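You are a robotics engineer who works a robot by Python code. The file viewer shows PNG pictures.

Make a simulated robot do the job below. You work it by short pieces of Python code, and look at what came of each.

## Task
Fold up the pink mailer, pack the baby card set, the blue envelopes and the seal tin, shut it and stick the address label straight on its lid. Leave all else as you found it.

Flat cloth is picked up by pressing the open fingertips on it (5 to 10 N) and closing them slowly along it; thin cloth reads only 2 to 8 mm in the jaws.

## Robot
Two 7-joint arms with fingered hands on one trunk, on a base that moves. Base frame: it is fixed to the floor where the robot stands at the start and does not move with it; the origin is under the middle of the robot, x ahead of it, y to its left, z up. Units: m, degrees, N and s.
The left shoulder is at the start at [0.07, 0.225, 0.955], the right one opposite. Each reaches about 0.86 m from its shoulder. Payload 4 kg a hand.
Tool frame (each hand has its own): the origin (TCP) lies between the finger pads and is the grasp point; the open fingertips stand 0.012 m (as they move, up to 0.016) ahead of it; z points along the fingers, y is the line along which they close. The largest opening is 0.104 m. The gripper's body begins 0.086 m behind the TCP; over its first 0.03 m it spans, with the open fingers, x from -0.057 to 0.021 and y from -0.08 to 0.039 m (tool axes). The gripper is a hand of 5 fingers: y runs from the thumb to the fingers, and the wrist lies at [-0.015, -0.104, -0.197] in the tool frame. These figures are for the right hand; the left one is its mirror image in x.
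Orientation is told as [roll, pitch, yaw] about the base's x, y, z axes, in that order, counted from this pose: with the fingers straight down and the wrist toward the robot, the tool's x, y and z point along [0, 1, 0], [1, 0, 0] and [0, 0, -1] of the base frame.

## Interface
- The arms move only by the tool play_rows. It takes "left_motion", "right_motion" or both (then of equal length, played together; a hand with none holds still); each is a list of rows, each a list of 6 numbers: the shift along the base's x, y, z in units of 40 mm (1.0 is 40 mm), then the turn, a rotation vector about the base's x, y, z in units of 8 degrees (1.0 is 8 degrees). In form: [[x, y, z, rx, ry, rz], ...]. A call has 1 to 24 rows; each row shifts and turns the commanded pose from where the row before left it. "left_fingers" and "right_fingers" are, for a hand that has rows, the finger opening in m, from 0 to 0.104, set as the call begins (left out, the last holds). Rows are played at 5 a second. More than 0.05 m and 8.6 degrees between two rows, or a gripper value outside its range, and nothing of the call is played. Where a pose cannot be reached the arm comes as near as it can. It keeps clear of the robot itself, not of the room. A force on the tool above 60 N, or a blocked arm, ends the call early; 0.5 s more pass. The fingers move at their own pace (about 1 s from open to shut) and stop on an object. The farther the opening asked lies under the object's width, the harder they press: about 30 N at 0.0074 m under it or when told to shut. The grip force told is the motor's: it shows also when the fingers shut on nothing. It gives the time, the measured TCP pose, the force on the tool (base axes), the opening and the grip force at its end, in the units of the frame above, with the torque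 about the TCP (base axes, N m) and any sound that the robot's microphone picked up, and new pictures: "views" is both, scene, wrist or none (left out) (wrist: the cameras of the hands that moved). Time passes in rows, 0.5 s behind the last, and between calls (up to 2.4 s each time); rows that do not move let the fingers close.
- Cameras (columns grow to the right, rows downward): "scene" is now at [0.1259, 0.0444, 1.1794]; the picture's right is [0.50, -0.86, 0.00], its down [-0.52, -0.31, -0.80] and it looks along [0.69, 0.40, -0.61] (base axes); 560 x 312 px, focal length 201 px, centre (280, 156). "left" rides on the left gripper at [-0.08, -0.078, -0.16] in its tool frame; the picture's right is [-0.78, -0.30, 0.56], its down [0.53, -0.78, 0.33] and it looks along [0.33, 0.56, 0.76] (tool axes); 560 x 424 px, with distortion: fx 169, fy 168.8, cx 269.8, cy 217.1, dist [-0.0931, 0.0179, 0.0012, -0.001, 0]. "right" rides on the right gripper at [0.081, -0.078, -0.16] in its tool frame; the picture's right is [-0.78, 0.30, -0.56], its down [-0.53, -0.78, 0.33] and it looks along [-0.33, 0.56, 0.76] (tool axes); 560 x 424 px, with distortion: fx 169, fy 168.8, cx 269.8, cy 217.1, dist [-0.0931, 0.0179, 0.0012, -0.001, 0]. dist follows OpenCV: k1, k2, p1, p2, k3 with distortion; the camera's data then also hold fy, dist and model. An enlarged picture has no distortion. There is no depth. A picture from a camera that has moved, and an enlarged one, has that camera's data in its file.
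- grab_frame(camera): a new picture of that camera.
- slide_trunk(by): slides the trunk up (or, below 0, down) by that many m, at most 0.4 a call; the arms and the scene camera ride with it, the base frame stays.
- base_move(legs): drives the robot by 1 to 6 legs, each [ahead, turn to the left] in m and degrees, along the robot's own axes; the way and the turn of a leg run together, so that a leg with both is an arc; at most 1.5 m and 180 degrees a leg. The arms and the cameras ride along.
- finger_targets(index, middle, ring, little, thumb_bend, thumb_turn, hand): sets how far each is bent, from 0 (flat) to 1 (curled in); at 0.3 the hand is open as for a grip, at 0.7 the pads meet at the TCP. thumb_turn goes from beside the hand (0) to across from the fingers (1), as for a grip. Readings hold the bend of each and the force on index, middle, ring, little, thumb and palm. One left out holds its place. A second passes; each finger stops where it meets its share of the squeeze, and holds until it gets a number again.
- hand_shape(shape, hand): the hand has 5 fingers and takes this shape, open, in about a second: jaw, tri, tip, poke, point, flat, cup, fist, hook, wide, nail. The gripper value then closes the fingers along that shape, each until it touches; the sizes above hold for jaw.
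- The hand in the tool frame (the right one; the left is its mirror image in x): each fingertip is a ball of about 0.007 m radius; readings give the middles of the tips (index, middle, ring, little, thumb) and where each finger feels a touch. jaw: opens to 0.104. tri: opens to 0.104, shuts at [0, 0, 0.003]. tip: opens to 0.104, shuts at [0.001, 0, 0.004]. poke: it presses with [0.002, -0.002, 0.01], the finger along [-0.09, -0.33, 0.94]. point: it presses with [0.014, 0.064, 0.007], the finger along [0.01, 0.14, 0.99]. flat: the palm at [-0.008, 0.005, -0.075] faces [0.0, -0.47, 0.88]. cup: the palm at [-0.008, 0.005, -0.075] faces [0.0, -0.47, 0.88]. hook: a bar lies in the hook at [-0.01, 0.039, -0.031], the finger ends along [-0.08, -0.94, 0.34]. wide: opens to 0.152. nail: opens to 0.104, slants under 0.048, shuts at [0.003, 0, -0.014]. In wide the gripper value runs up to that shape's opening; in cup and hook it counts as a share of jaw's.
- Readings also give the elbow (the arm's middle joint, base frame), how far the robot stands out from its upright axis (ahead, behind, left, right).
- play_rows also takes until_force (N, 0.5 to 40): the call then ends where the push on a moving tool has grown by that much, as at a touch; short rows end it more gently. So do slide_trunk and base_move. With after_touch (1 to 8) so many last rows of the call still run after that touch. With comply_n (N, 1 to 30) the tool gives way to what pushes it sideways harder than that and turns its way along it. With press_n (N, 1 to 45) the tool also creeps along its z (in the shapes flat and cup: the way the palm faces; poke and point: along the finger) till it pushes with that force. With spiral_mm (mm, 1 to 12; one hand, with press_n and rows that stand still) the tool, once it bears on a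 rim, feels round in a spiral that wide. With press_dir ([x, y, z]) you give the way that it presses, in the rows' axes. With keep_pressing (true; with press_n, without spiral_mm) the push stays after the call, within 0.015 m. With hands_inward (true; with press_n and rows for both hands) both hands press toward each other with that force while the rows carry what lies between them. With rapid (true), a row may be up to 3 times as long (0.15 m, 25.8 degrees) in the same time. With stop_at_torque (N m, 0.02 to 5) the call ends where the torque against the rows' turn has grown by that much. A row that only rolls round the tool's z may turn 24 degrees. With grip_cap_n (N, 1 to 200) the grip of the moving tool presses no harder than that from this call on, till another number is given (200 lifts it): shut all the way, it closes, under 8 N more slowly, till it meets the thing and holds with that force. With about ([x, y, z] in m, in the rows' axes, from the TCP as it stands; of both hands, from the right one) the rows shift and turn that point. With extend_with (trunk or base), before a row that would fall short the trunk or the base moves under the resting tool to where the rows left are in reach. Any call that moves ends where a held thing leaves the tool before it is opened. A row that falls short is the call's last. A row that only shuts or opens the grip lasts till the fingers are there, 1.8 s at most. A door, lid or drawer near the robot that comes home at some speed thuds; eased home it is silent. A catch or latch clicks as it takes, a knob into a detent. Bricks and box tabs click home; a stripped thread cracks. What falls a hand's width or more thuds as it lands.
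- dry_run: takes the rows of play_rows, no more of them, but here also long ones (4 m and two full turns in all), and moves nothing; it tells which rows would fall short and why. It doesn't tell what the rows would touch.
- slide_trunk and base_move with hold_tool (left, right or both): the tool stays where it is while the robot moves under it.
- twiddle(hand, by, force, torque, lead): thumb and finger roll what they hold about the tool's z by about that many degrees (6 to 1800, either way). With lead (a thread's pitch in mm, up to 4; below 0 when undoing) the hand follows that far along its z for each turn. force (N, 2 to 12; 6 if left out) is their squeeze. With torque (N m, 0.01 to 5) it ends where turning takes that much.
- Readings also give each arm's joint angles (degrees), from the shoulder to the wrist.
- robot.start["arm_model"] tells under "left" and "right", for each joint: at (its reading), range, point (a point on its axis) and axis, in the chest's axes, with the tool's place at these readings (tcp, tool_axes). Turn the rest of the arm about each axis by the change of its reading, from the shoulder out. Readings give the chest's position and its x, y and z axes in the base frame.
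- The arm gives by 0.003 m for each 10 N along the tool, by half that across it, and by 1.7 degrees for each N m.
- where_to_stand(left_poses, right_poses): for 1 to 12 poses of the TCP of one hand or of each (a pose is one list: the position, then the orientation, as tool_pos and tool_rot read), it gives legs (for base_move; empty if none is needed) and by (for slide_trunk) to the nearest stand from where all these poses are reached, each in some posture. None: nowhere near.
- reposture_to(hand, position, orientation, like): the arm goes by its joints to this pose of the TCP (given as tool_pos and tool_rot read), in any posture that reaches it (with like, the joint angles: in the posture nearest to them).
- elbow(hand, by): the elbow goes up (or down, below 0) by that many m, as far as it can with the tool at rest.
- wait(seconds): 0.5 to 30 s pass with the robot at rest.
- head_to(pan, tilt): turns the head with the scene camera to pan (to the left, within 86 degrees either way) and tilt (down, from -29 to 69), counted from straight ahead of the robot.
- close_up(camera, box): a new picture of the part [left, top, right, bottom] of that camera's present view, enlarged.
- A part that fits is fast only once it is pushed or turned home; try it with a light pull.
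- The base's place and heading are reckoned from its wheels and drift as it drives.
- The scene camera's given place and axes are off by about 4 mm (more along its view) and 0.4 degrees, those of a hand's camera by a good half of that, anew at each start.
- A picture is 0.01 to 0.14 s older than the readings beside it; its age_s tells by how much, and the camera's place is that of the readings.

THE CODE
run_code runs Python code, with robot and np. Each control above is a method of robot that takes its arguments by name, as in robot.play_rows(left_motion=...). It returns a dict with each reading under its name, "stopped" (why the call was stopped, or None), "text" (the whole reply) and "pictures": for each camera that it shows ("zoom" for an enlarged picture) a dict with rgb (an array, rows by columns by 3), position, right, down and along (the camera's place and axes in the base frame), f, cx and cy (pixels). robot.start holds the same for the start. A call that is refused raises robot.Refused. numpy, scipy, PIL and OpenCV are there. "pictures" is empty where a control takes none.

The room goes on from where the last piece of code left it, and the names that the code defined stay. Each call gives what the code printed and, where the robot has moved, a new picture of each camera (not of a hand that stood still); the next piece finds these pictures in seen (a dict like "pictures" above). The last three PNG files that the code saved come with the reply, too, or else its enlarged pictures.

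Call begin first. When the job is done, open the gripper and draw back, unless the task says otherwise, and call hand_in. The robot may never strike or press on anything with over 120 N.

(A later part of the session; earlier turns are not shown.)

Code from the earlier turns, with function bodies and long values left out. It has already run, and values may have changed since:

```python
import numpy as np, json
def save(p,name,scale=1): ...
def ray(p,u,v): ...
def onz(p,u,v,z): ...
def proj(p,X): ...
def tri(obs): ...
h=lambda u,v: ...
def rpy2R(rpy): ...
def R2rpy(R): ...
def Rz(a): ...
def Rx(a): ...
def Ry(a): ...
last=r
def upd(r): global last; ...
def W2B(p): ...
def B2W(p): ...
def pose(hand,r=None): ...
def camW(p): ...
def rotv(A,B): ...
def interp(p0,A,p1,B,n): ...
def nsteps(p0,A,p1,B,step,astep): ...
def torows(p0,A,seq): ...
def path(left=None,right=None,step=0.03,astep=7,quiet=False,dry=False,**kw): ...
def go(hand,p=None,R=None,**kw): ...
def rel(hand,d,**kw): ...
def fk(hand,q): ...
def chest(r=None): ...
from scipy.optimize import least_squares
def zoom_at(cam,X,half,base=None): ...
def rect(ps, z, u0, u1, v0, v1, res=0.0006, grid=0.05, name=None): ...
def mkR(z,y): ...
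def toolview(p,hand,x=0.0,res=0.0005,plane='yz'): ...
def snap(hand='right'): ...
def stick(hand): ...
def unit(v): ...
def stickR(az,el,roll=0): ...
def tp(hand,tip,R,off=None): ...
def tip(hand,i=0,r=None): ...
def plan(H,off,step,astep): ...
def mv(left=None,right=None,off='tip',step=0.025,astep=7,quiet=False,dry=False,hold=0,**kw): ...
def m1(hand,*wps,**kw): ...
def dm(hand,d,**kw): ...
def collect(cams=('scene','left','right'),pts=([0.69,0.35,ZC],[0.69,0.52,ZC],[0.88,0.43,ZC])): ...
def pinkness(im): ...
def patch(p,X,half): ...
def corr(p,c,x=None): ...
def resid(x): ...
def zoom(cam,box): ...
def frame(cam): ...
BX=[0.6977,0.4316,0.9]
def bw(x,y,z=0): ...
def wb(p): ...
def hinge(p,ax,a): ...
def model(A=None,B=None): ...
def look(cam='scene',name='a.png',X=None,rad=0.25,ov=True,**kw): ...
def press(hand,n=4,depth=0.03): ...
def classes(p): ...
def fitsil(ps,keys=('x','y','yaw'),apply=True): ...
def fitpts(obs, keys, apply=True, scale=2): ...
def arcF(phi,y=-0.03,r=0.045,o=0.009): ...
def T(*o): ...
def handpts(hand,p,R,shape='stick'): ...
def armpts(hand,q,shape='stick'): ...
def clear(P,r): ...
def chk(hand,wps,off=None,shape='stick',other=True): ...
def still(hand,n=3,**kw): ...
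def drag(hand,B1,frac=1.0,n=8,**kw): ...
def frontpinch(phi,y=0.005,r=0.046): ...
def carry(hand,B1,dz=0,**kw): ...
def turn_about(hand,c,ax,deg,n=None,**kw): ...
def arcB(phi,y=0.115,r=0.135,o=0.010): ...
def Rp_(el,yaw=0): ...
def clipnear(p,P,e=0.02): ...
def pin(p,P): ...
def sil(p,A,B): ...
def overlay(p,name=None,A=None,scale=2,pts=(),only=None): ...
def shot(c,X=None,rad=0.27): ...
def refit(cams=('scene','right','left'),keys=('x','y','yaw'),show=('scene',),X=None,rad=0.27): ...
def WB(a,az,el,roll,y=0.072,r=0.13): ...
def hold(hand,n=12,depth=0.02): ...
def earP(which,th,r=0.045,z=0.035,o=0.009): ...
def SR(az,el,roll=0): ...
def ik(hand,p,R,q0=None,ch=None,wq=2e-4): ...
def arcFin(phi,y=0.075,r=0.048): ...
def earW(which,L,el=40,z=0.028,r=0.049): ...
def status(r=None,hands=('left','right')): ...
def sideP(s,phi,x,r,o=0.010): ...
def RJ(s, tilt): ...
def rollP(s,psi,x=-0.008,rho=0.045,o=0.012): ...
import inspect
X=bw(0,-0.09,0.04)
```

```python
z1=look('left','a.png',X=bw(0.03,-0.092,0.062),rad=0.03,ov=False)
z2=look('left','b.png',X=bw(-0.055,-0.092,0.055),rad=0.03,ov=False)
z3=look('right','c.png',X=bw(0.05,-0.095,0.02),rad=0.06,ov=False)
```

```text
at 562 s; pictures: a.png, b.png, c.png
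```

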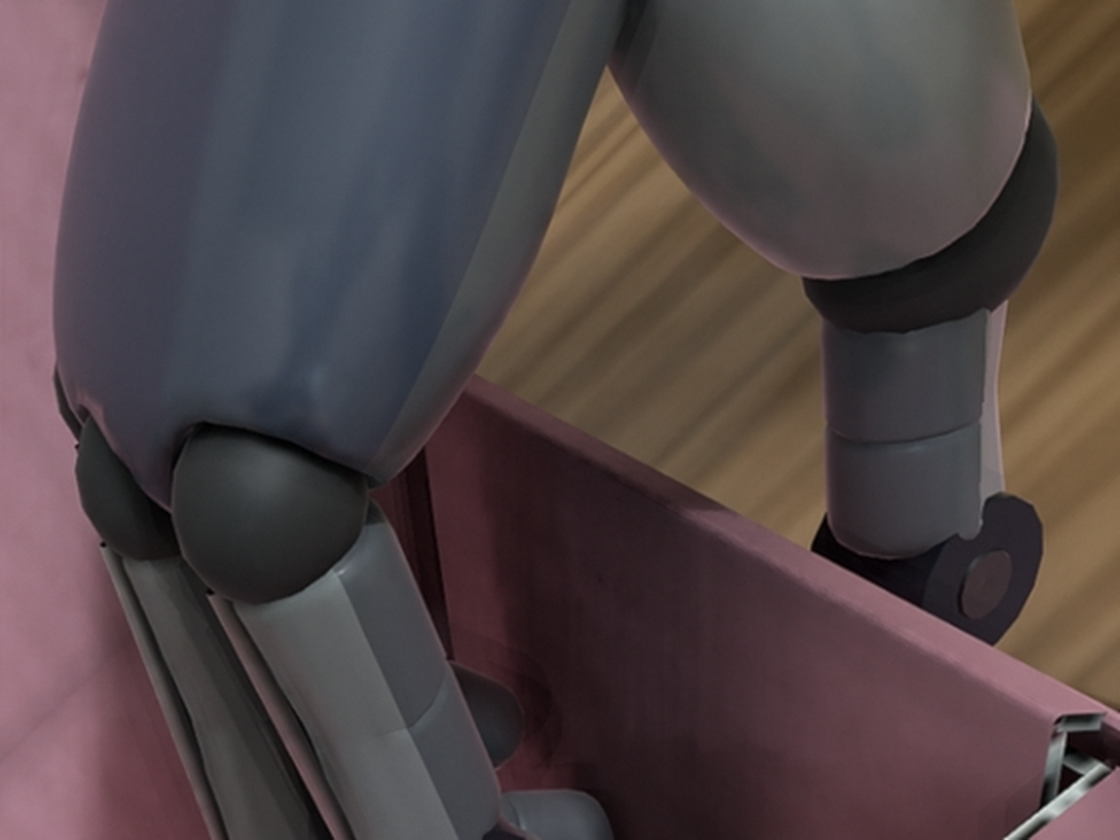

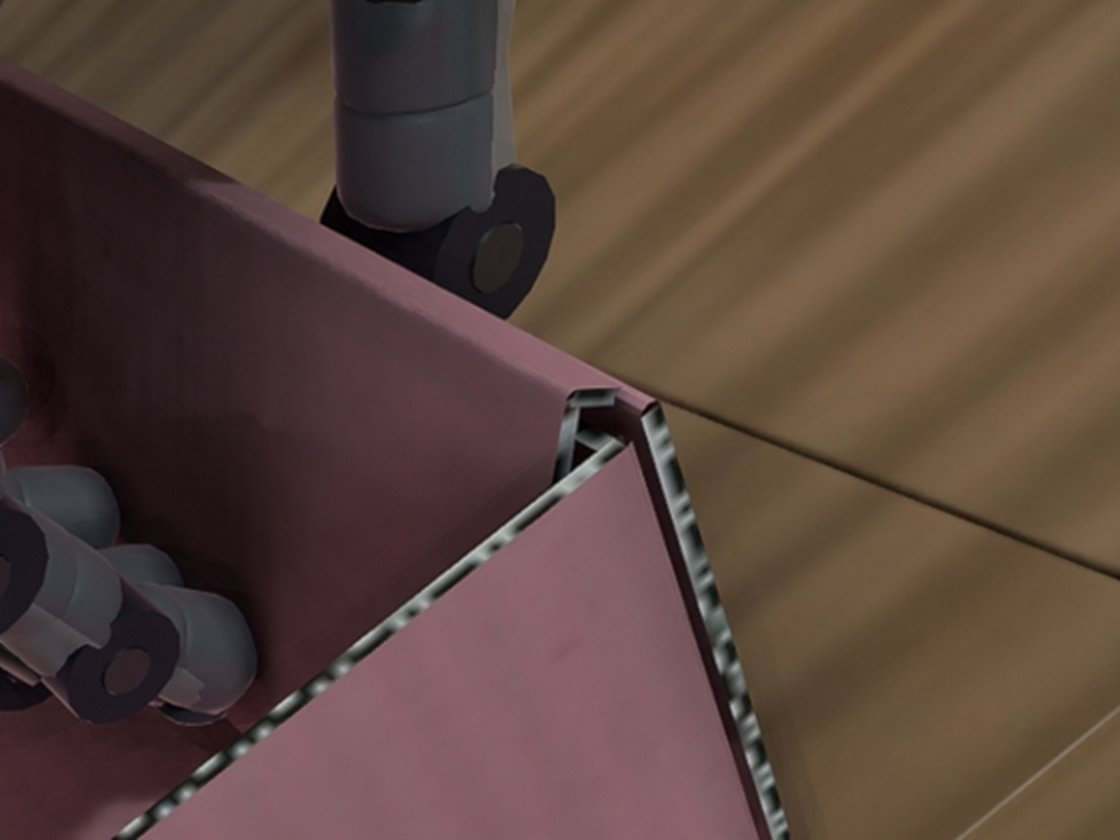

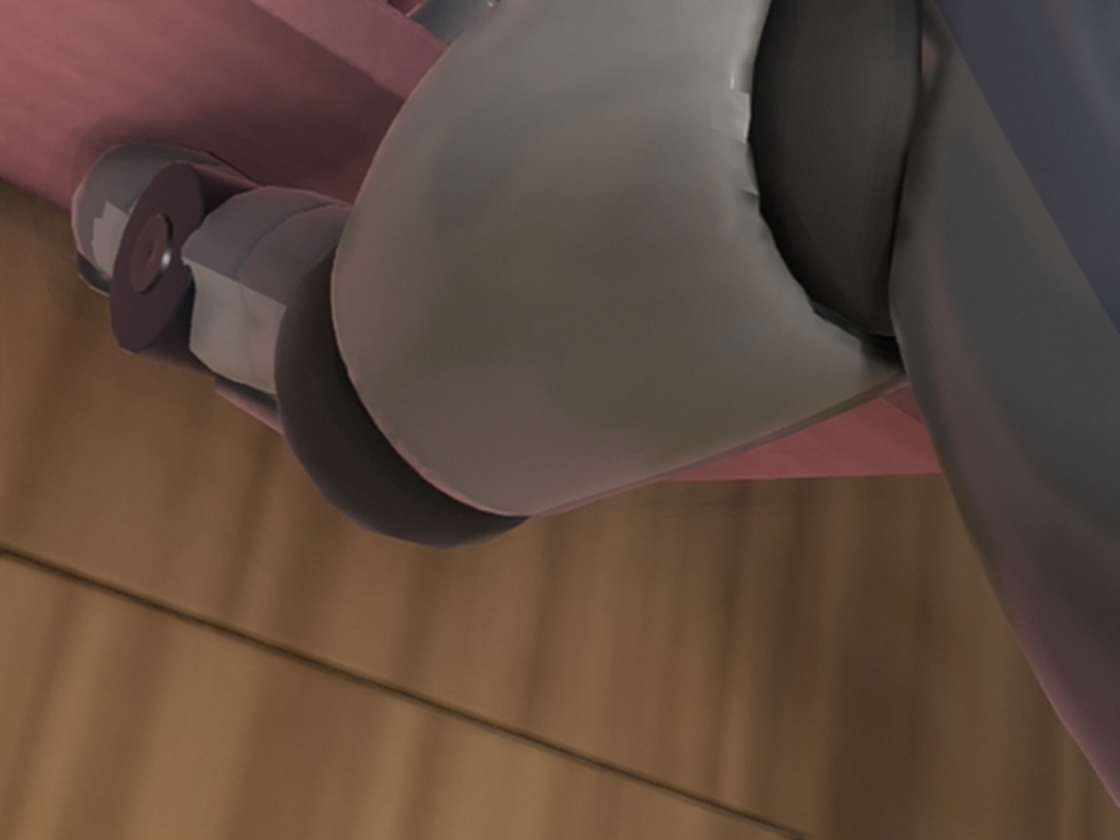

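```python
X=bw(-0.06,-0.09,0.045)
zL=look('left','a.png',X=X,rad=0.03,ov=False)
zR=look('right','b.png',X=X,rad=0.03,ov=False)
zS=look('scene','c.png',X=X,rad=0.03,ov=False)
for z in (zL,zR,zS): print(z['rgb'].shape, wb(z['position']).round(3), z['f'])
```

```text
(420, 560, 3) [-0.177 -0.039  0.177] 899.3
(420, 560, 3) [-0.087 -0.165  0.186] 972.0
(312, 560, 3) [-0.431 -0.153  0.663] 1197.4
at 562 s; pictures: a.png, b.png, c.png
```

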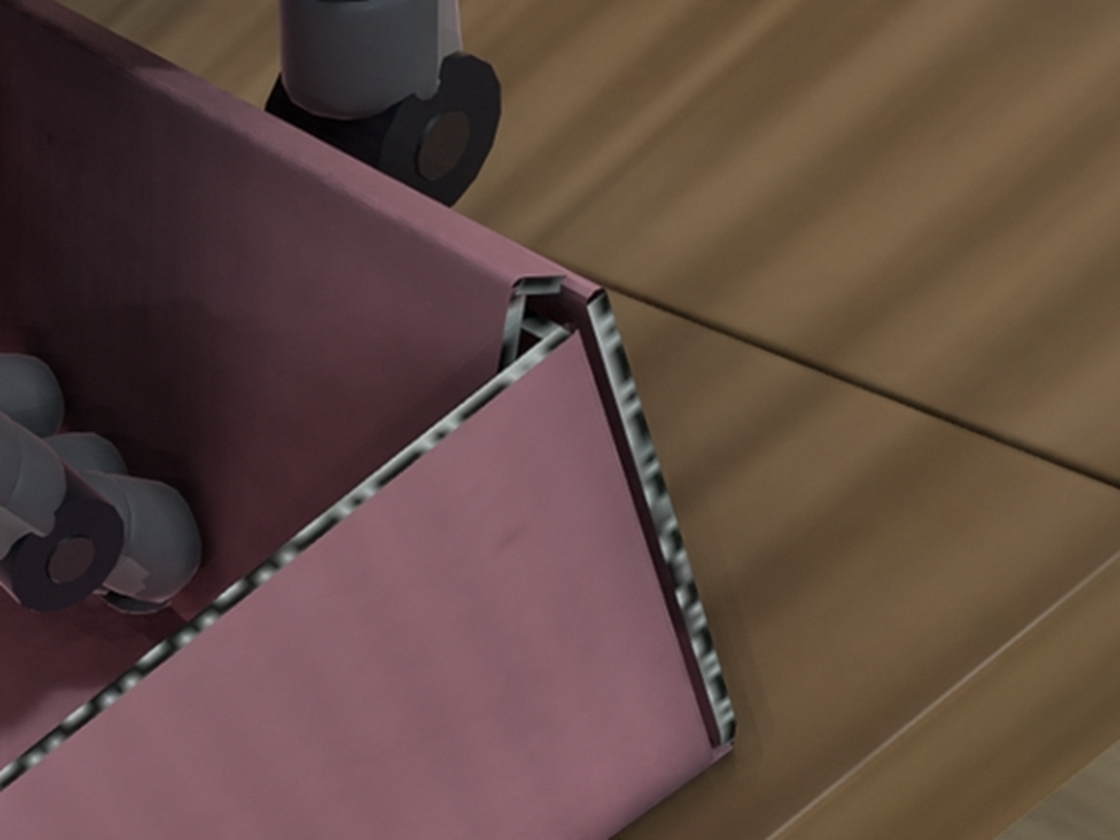

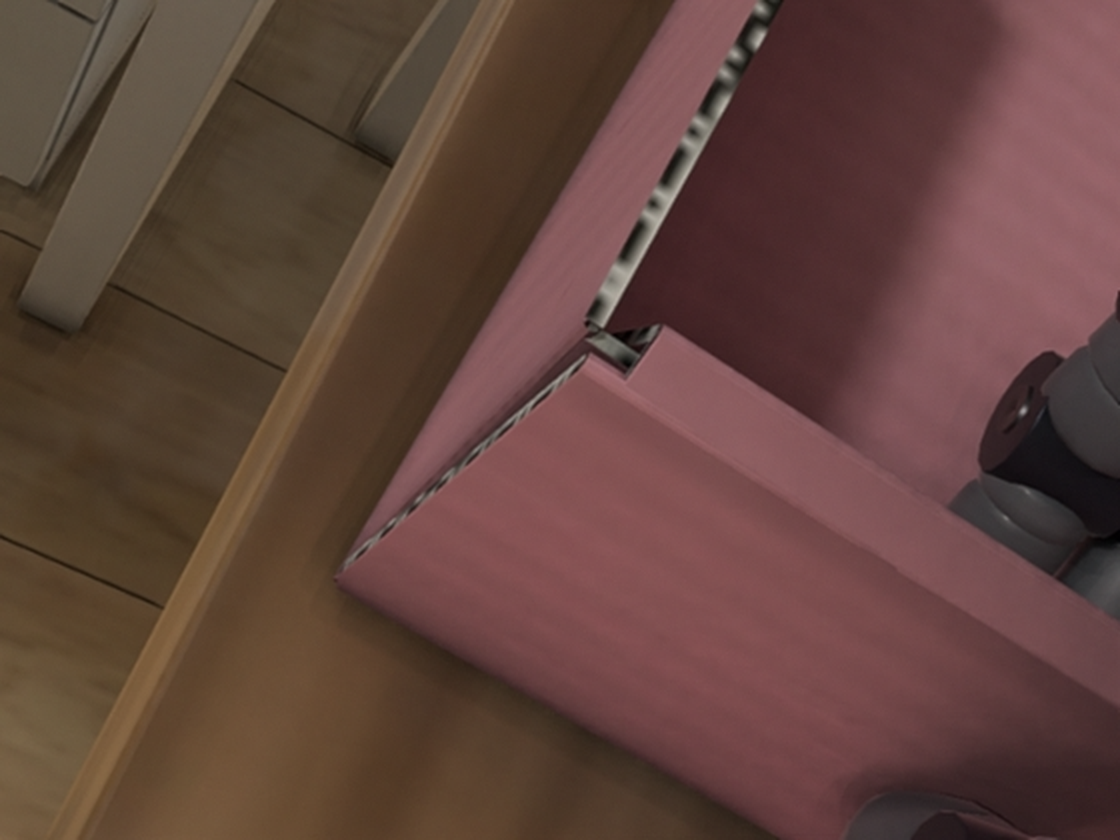

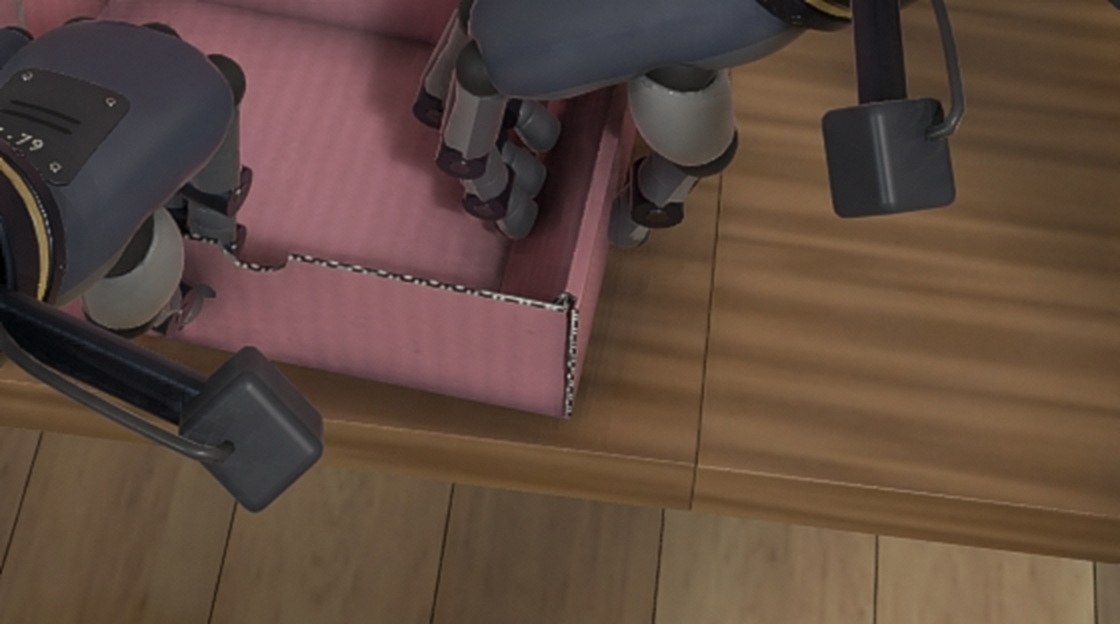

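```python
pts_={'spine_out':((566,276),(627,377)),'spine_in':((519,278),(662,324)),'side_top':((603,290),(585,358)),'side_bot':((735,745),(338,578)),'front_top':((574,325),(590,322))}
for k,(a,b) in pts_.items():
    X,e=T((zL,*a),(zR,*b)); print(k,wb(X).round(4),np.round(e,1))
def onplane(p,uv,n,d):  # box frame plane n.x=d
    o,dd=ray(p,*h(*uv)); o_b=wb(o); d_b=wb(o+dd)-o_b; n=np.array(n,float)
    return o_b+d_b*(d-o_b@n)/(d_b@n)
print('inner front edge',onplane(zL,(514,290),[1,0,0],-0.0625).round(4),onplane(zL,(500,368),[1,0,0],-0.0618).round(4))
print('inner bottom edge scene',onplane(zS,(506,255),[0,0,1],0.003).round(4),onplane(zS,(501,288),[0,0,1],0.003).round(4))
print('ear top',onplane(zR,(592,333),[0,0,1],0.0625).round(4),onplane(zR,(635,360),[0,0,1],0.0625).round(4))
print('ear top L',onplane(zL,(560,333),[0,0,1],0.0625).round(4),onplane(zL,(527,318),[0,0,1],0.0625).round(4))
print('front top',onplane(zL,(5,778),[1,0,0],-0.066).round(4),onplane(zR,(770,3),[0,0,1],0.0635).round(4))
```

```text
spine_out [-0.0626 -0.0951  0.0629] [0. 0.]
spine_in [-0.0628 -0.0917  0.0661] [0. 0.]
side_top [-0.066  -0.0956  0.0626] [0. 0.]
side_bot [-0.0655 -0.0943 -0.0022] [0. 0.]
front_top [-0.0667 -0.0925  0.0622] [0. 0.]
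inner front edge [-0.0625 -0.092   0.0641] [-0.0618 -0.0892  0.0575]
inner bottom edge scene [-0.0141 -0.0634  0.003 ] [-0.0266 -0.0645  0.003 ]
ear top [-0.0656 -0.0927  0.0625] [-0.0618 -0.0926  0.0625]
ear top L [-0.0678 -0.0916  0.0625] [-0.0642 -0.0913  0.0625]
front top [-0.066  -0.0376  0.0607] [-0.0659 -0.0577  0.0635]
at 562 s; pictures: none, as the robot has not moved
```

```python
X=bw(0.05,0.09,0.04)
zR2=look('right','a.png',X=X,rad=0.03,ov=False)
zS2=look('scene','b.png',X=X,rad=0.03,ov=False)
zL2=look('left','c.png',X=bw(0.07,-0.03,0.05),rad=0.12,ov=False)
```

```text
at 562 s; pictures: a.png, b.png, c.png
```

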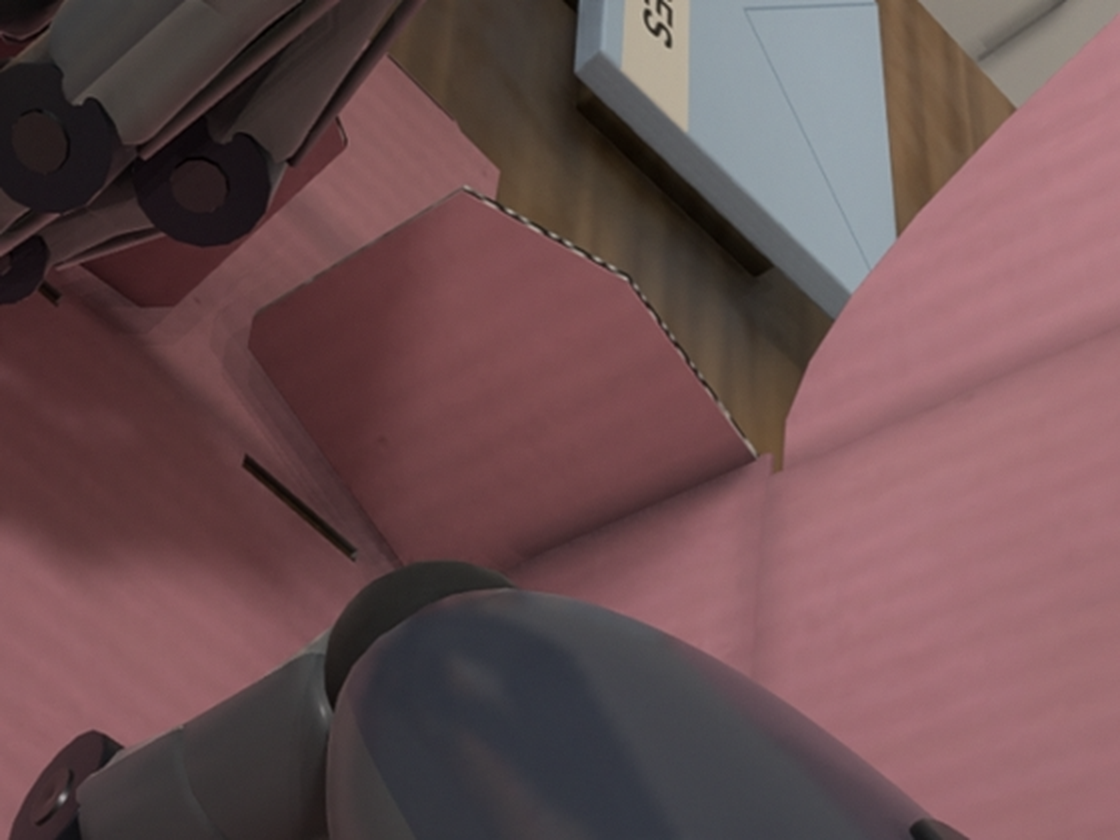

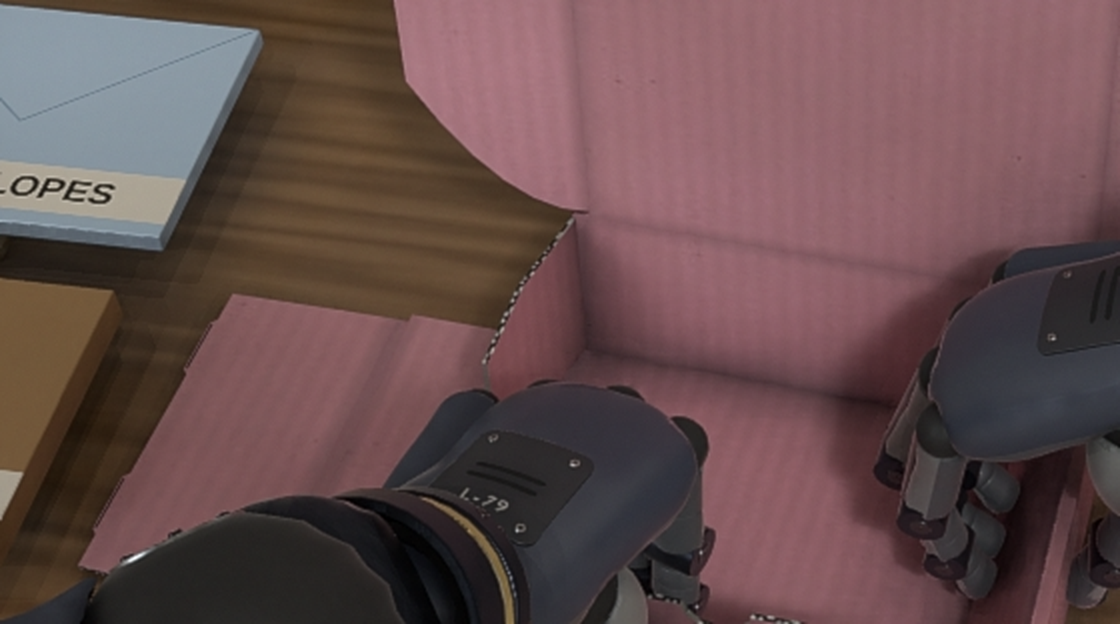

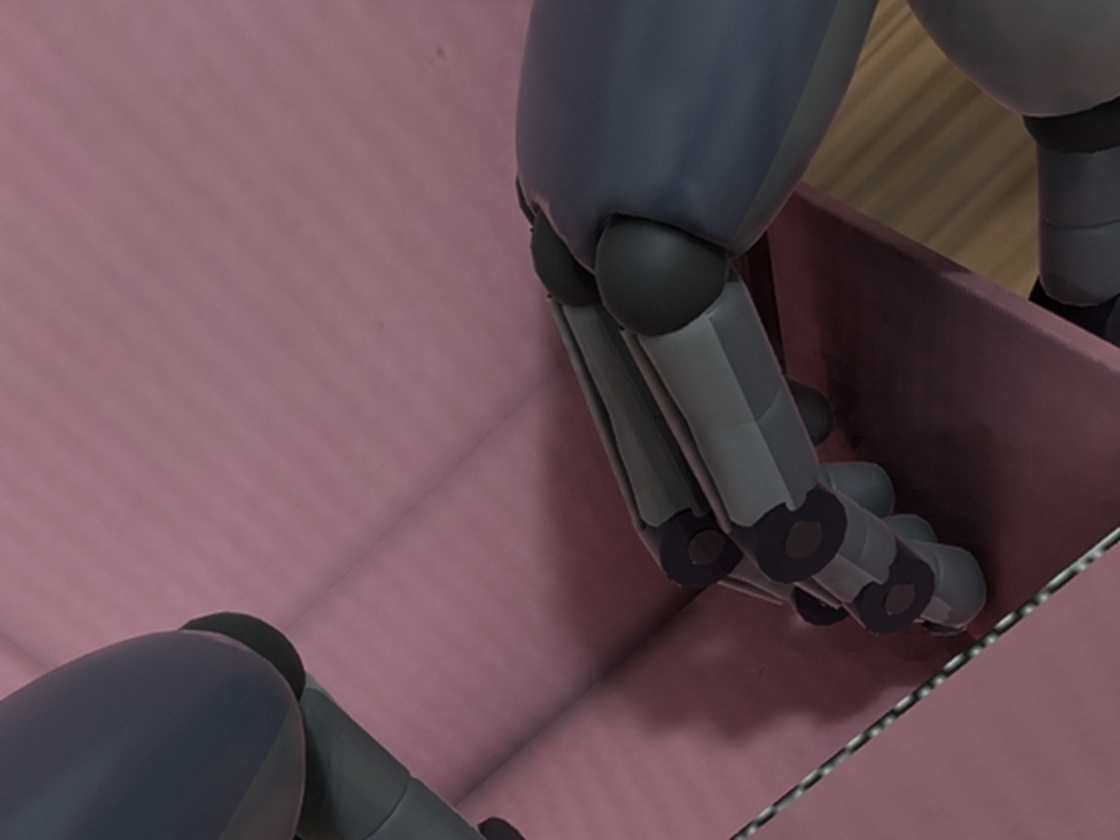

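```python
pts_={'back_top':((769,456),(577,212)),'ear_root':((755,455),(573,217)),'ear_shoulder':((629,277),(512,302)),'ear_tip':((464,187),(485,363)),'dust_root':((782,472),(587,211))}
for k,(a,b) in pts_.items():
    X,e=T((zR2,*a),(zS2,*b)); print(k,wb(X).round(4),np.round(e,4))
print('slot',onplane(zR2,(245,457),[0,0,1],0).round(4),onplane(zR2,(355,557),[0,0,1],0).round(4))
print('corner',onplane(zS2,(587,352),[0,0,1],0).round(4))
for uv in [(232,295),(217,322),(211,322),(185,370),(189,372),(128,477),(123,478),(95,530),(98,531),(80,568),(408,320),(412,315)]:
    print(uv,onplane(zS2,uv,[0,0,1],0).round(4))
```

```text
back_top [0.0768 0.0939 0.0629] [0.0006 0.0006]
ear_root [0.0762 0.0954 0.0607] [0.0006 0.0006]
ear_shoulder [0.0389 0.1028 0.0614] [0.0027 0.0027]
ear_tip [0.0141 0.1053 0.0538] [0.0002 0.0002]
dust_root [0.0777 0.0903 0.064 ] [0.0001 0.0001]
slot [0.0228 0.0931 0.    ] [0.0502 0.0919 0.    ]
corner [ 0.0665  0.0941 -0.    ]
(232, 295) [0.0638 0.2299 0.    ]
(217, 322) [0.0506 0.2298 0.    ]
(211, 322) [0.0501 0.2319 0.    ]
(185, 370) [0.0273 0.2315 0.    ]
(189, 372) [0.0268 0.2297 0.    ]
(128, 477) [-0.0206  0.2302  0.    ]
(123, 478) [-0.0214  0.2317  0.    ]
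(95, 530) [-0.0434  0.2312  0.    ]
(98, 531) [-0.0435  0.23    0.    ]
(80, 568) [-0.0586  0.2291  0.    ]
(408, 320) [0.0666 0.1625 0.    ]
(412, 315) [0.0692 0.1619 0.    ]
at 562 s; pictures: none, as the robot has not moved
```

```python
def snd(r): return [l for l in r['text'].split('\n') if 'sound' in l or 'click' in l or 'heard' in l]
r=still('right',5,right_fingers=0.0,grip_cap_n=14)
for i in range(3):
    r=dm('right',[0,0,-0.003],step=0.001,hold=2,right_fingers=0.0,grip_cap_n=14)
    print(snd(r), r['right_fingertips'][0], r['right_fingertips'][4])
X=bw(-0.06,-0.09,0.045)
zL=look('left','a.png',X=X,rad=0.03,ov=False)
zS=look('scene','c.png',X=X,rad=0.03,ov=False)
```

```text
R tcp [0.6592 0.3529 0.8282] tip [0.6548 0.3724 0.8246] F [-0.  -1.4  1.1] w 0.0223 g 14.2 ff [5.9, 3.9, 1.7, 0.1, 13.0, 0.0] q [59, 8, -77, 57, 88, -54, -52]
R tcp [0.6593 0.3529 0.8278] tip [0.6549 0.3723 0.8241] F [-0.3 -0.7  4.7] w 0.0223 g 14.0 ff [6.4, 4.0, 1.9, 0.0, 13.5, 0.1] q [59, 8, -77, 57, 88, -54, -52]
[] [0.0057, 0.0191, 0.0037] [-0.0003, -0.0155, 0.0013]
R tcp [0.6589 0.3541 0.827 ] tip [0.6545 0.3719 0.8222] F [-0.7 -3.2  9.6] w 0.0245 g 13.6 ff [6.7, 3.2, 2.1, 0.1, 13.8, 0.0] q [58, 8, -77, 56, 88, -53, -52]
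[] [0.0055, 0.0174, 0.0048] [0.0014, -0.0168, 0.002]
R tcp [0.6591 0.354  0.8265] tip [0.6534 0.3726 0.8234] F [-2.1 -3.  13. ] w 0.0247 g 14.3 ff [7.0, 3.3, 2.3, 0.0, 14.3, 0.0] q [58, 8, -77, 56, 88, -53, -52]
[] [0.0069, 0.0181, 0.0032] [0.0014, -0.0168, 0.002]
at 567 s; pictures: scene, right, a.png, c.png
```

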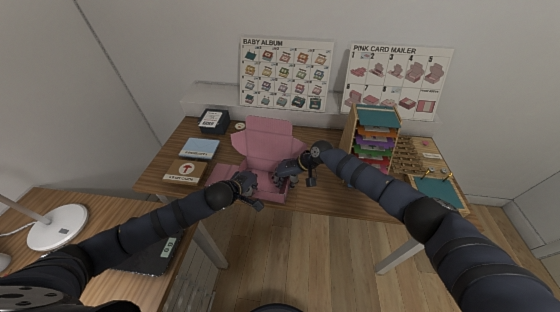

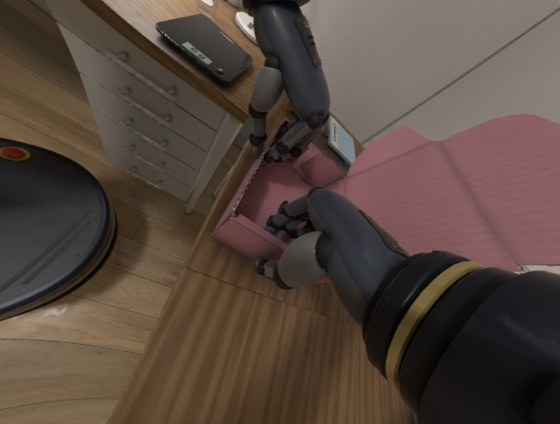

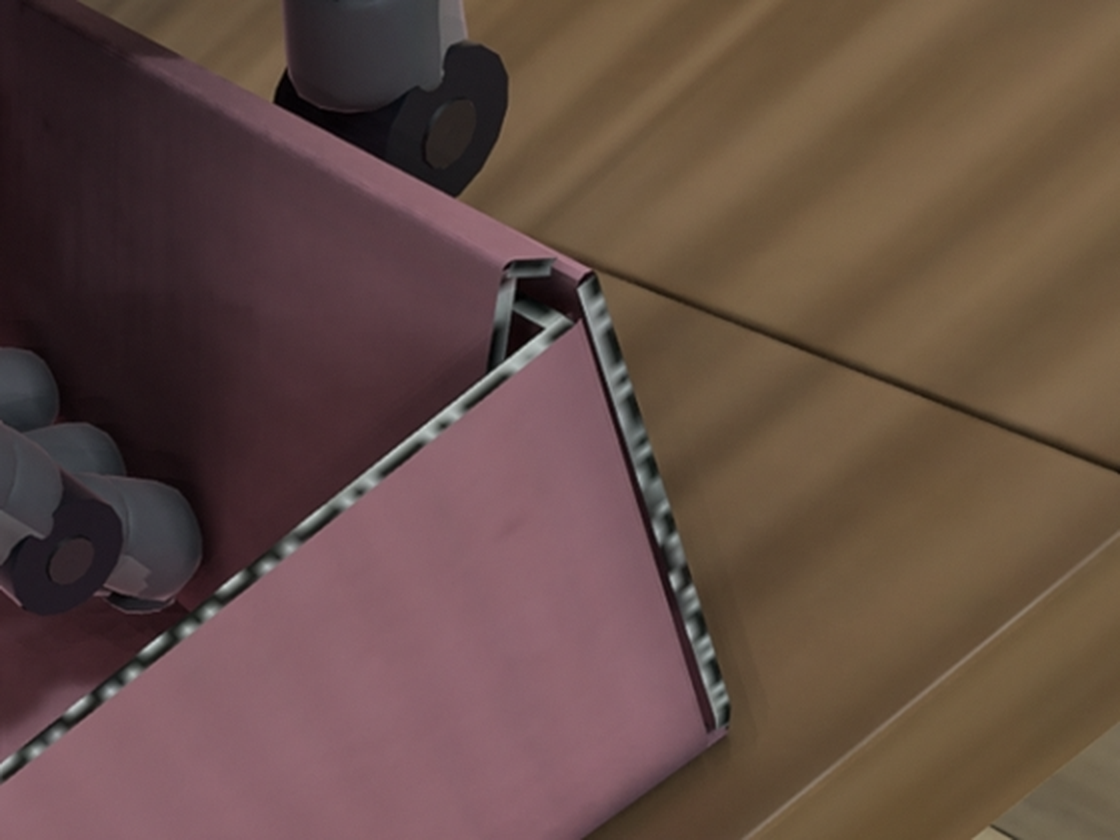

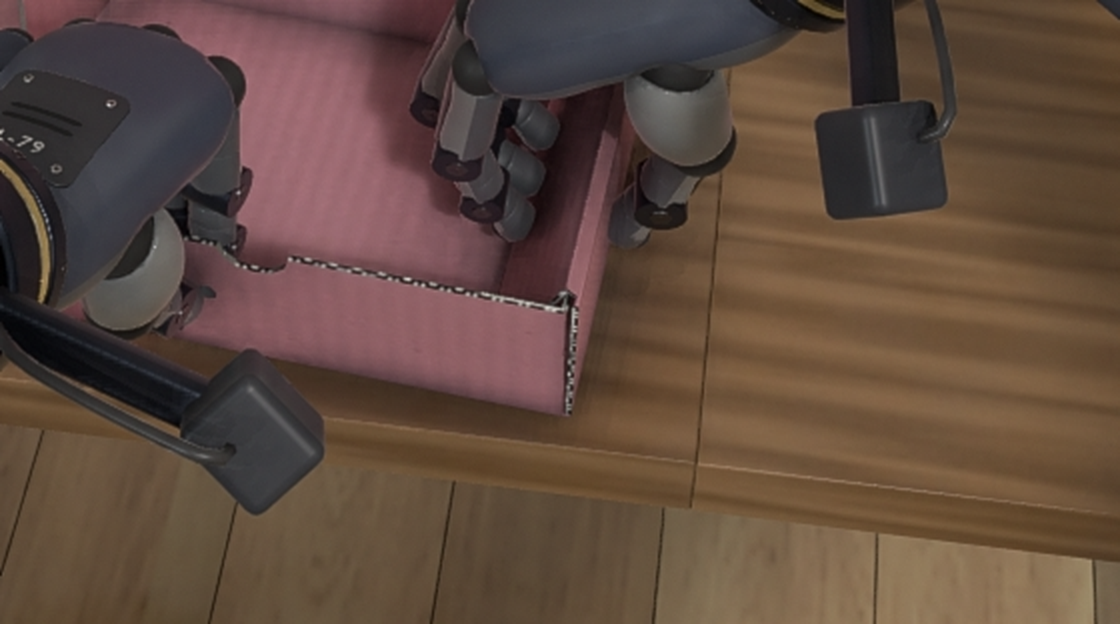

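```python
r=dm('right',[0,0,0.008],step=0.002,hold=1,right_fingers=0.0,grip_cap_n=14)
r=still('right',5,right_fingers=0.034,grip_cap_n=14)
print(r['right_fingertips'])
r=dm('left',[0,0,0.004],step=0.002,hold=1)
r=still('left',5,left_fingers=0.04)
r=dm('left',[0,0,0.055],step=0.01,hold=1)
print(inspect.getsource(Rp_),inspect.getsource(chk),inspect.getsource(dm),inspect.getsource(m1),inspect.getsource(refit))
X=bw(0,0.09,0.04)
zR=look('right','a.png',X=X,rad=0.10,ov=False)
zS=look('scene','b.png',X=bw(0,0,0.04),rad=0.15,ov=False)
```

```text
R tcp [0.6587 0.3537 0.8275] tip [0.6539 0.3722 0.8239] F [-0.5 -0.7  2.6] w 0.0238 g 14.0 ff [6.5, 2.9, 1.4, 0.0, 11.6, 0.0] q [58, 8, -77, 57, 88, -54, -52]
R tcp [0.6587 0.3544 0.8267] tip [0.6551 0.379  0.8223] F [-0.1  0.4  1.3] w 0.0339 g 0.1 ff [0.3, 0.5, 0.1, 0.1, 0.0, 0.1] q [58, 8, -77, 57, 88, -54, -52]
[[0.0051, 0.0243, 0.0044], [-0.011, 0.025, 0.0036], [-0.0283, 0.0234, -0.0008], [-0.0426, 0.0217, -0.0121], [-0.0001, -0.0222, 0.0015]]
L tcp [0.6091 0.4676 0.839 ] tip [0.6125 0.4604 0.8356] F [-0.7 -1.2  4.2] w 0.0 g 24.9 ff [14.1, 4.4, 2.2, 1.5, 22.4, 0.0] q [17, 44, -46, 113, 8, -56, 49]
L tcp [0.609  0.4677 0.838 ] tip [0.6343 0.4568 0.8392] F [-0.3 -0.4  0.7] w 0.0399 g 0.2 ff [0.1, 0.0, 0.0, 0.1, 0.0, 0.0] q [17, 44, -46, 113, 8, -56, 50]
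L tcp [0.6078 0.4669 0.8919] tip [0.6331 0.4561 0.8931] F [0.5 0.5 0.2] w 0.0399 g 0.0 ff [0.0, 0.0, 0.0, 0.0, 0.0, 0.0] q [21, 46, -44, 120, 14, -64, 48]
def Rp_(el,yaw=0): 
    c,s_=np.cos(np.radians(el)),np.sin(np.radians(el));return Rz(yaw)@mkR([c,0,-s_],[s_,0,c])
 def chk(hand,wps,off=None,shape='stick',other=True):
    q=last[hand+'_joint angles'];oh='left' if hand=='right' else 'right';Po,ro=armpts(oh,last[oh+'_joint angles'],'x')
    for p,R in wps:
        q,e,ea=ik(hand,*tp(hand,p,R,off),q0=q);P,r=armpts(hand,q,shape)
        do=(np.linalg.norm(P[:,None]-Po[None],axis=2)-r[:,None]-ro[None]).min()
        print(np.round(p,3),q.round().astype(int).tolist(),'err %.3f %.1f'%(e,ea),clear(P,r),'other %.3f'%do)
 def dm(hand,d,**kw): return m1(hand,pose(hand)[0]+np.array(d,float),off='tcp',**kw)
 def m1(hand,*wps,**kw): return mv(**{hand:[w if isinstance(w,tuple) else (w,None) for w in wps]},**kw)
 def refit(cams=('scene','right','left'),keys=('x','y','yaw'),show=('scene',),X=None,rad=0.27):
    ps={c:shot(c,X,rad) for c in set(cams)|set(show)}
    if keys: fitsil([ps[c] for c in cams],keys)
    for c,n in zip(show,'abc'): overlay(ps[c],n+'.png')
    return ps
at 575 s; pictures: scene, right, left, a.png, b.png
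```

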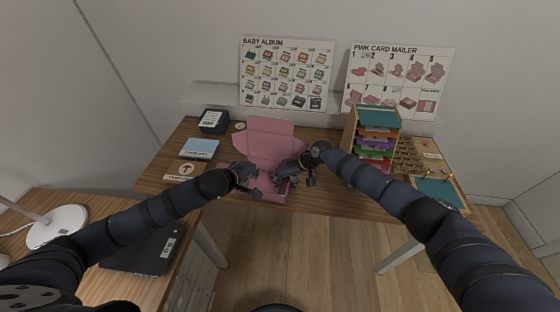

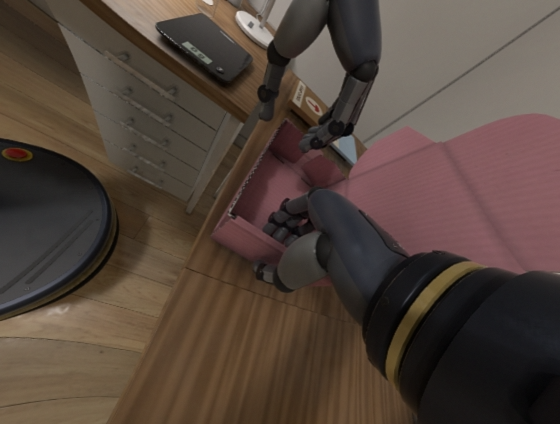

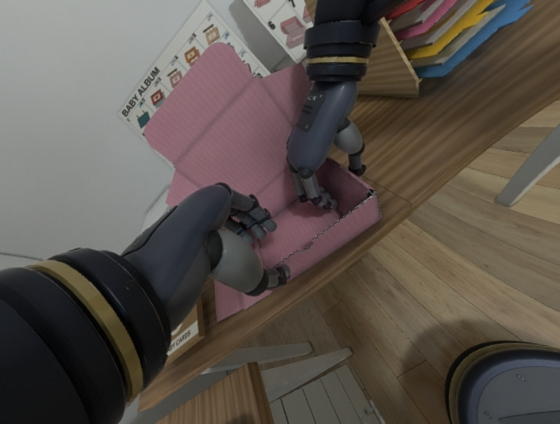

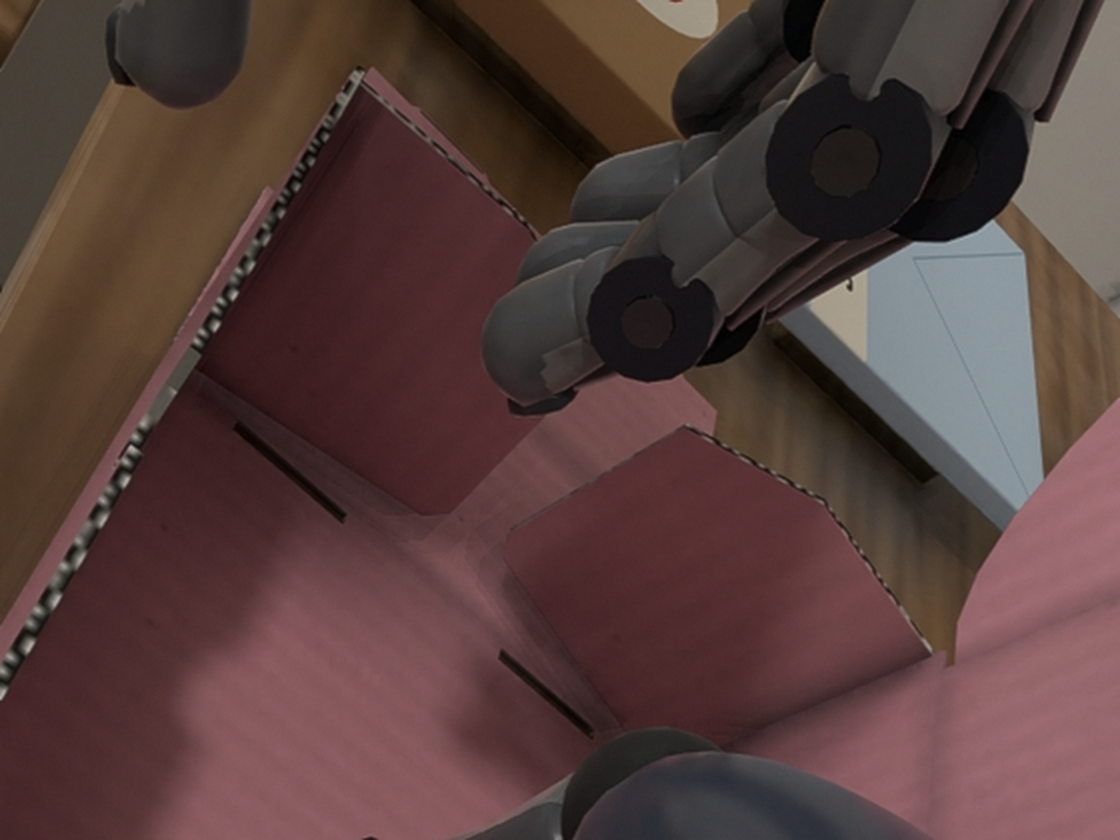

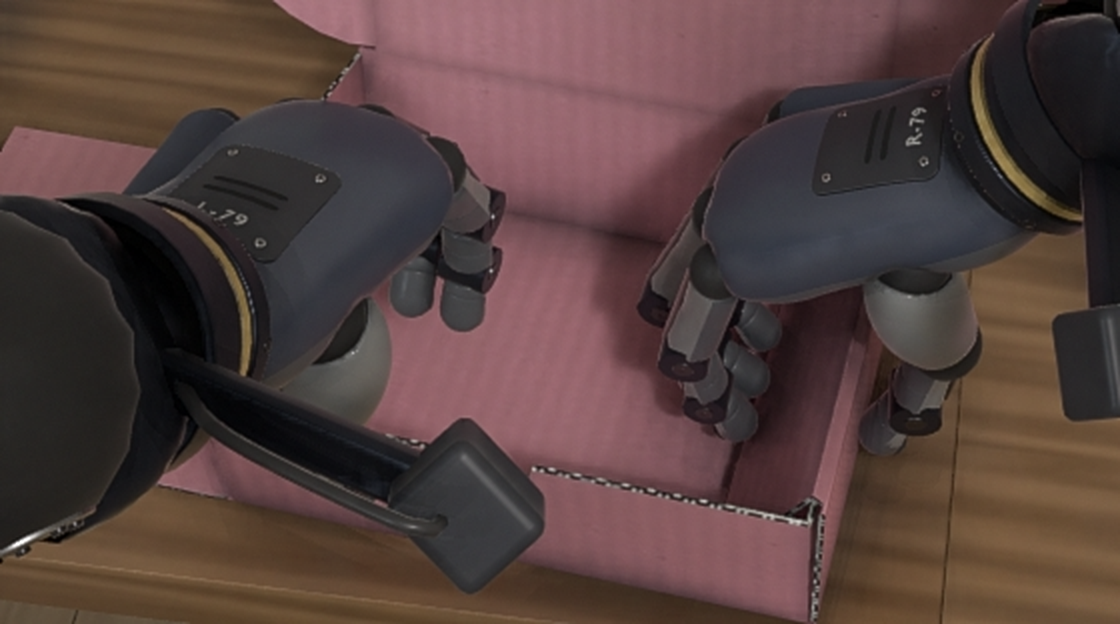

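```python
def earpt(which,s,wall,ear,hh,d):
    c,s_=np.cos(np.radians(wall)),np.sin(np.radians(wall));ce,se=np.cos(np.radians(ear)),np.sin(np.radians(ear))
    sg=1 if which=='B' else -1
    return bw(sg*(0.0665+hh*c-d*se*s_),s*(0.0935+d*ce),-0.0008+hh*s_+d*se*c)
def fitear(which,s,obs_,x0=(82,84)):
    def res(x): return np.concatenate([proj(p,earpt(which,s,x[0],x[1],hh,d))[0]-np.array(h(*uv)) for p,uv,hh,d in obs_])
    o=least_squares(res,x0);print(which,s,o.x.round(1),res(o.x).round(1));return o.x
xb=fitear('B',1,[(zR,(932,655),0.0625,0.001),(zR,(822,500),0.0595,0.039),(zR,(685,425),0.046,0.063),(zS,(357,55),0.0625,0.001)])
xf=fitear('F',1,[(zR,(362,82),0.0625,0.001),(zR,(452,510),0.009,0.063)])
print('front top', onplane(zS,(805,522),[0,0,1],0.0628).round(4), onplane(zS,(535,468),[0,0,1],0.0628).round(4), onplane(zR,(358,70),[0,0,1],0.0628).round(4))
print('slots',[onplane(zR,uv,[0,0,1],0).round(4) for uv in [(236,425),(345,520),(500,652),(593,735)]])
print(wb(earpt('B',1,*xb,0.06,0.035)))
```

```text
B 1 [77.3 88.8] [-1.3 -3.5  0.9 -0.6  1.4  0.9 -0.8 -1.7]
F 1 [90.3 83.4] [ -3.1  -2.6 -12.6  -2.5]
front top [-0.0689 -0.0926  0.0628] [-0.0683 -0.0119  0.0628] [-0.0656  0.0934  0.0628]
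slots [array([-0.0434,  0.0915,  0.    ]), array([-0.0157,  0.0909,  0.    ]), array([0.0266, 0.0908, 0.    ]), array([0.054 , 0.0898, 0.    ])]
[0.0456 0.0942 0.0654]
at 575 s; pictures: none, as the robot has not moved
```

```python
Rl=Rp_(82,BX[2]+8)
pl=bw(-0.018,0.080,0.095)
chk('left',[(pl,Rl),(pl-[0,0,0.035],Rl)],off=np.zeros(3),shape='x')
r=m1('left',(pl,Rl),off='tcp',left_fingers=0.104,hold=2)
print(r['left_fingertips'])
zR=look('right','a.png',X=bw(0,0.09,0.04),rad=0.10,ov=False)
zS=look('scene','b.png',X=bw(0,0,0.04),rad=0.17,ov=False)
zL=look('left','c.png',X=bw(0,0.0,0.04),rad=0.13,ov=False)
```

```text
[0.659 0.518 0.896] [25, 42, -40, 111, 14, -71, 53] err 0.000 0.0 {} other 0.115
[0.659 0.518 0.861] [23, 41, -41, 107, 10, -67, 54] err 0.000 0.0 {} other 0.107
L tcp [0.6624 0.5178 0.8963] tip [0.7192 0.5166 0.9013] F [0.4 0.5 0.2] w 0.0978 g 0.0 ff [0.0, 0.0, 0.1, 0.0, 0.0, 0.0] q [25, 42, -40, 111, 14, -72, 52]
[[-0.0057, 0.0567, 0.0026], [0.0115, 0.0586, 0.004], [0.0274, 0.0603, -0.0004], [0.0433, 0.0572, -0.0187], [0.0, -0.06, 0.0006]]
at 576 s; pictures: scene, left, a.png, b.png, c.png
```

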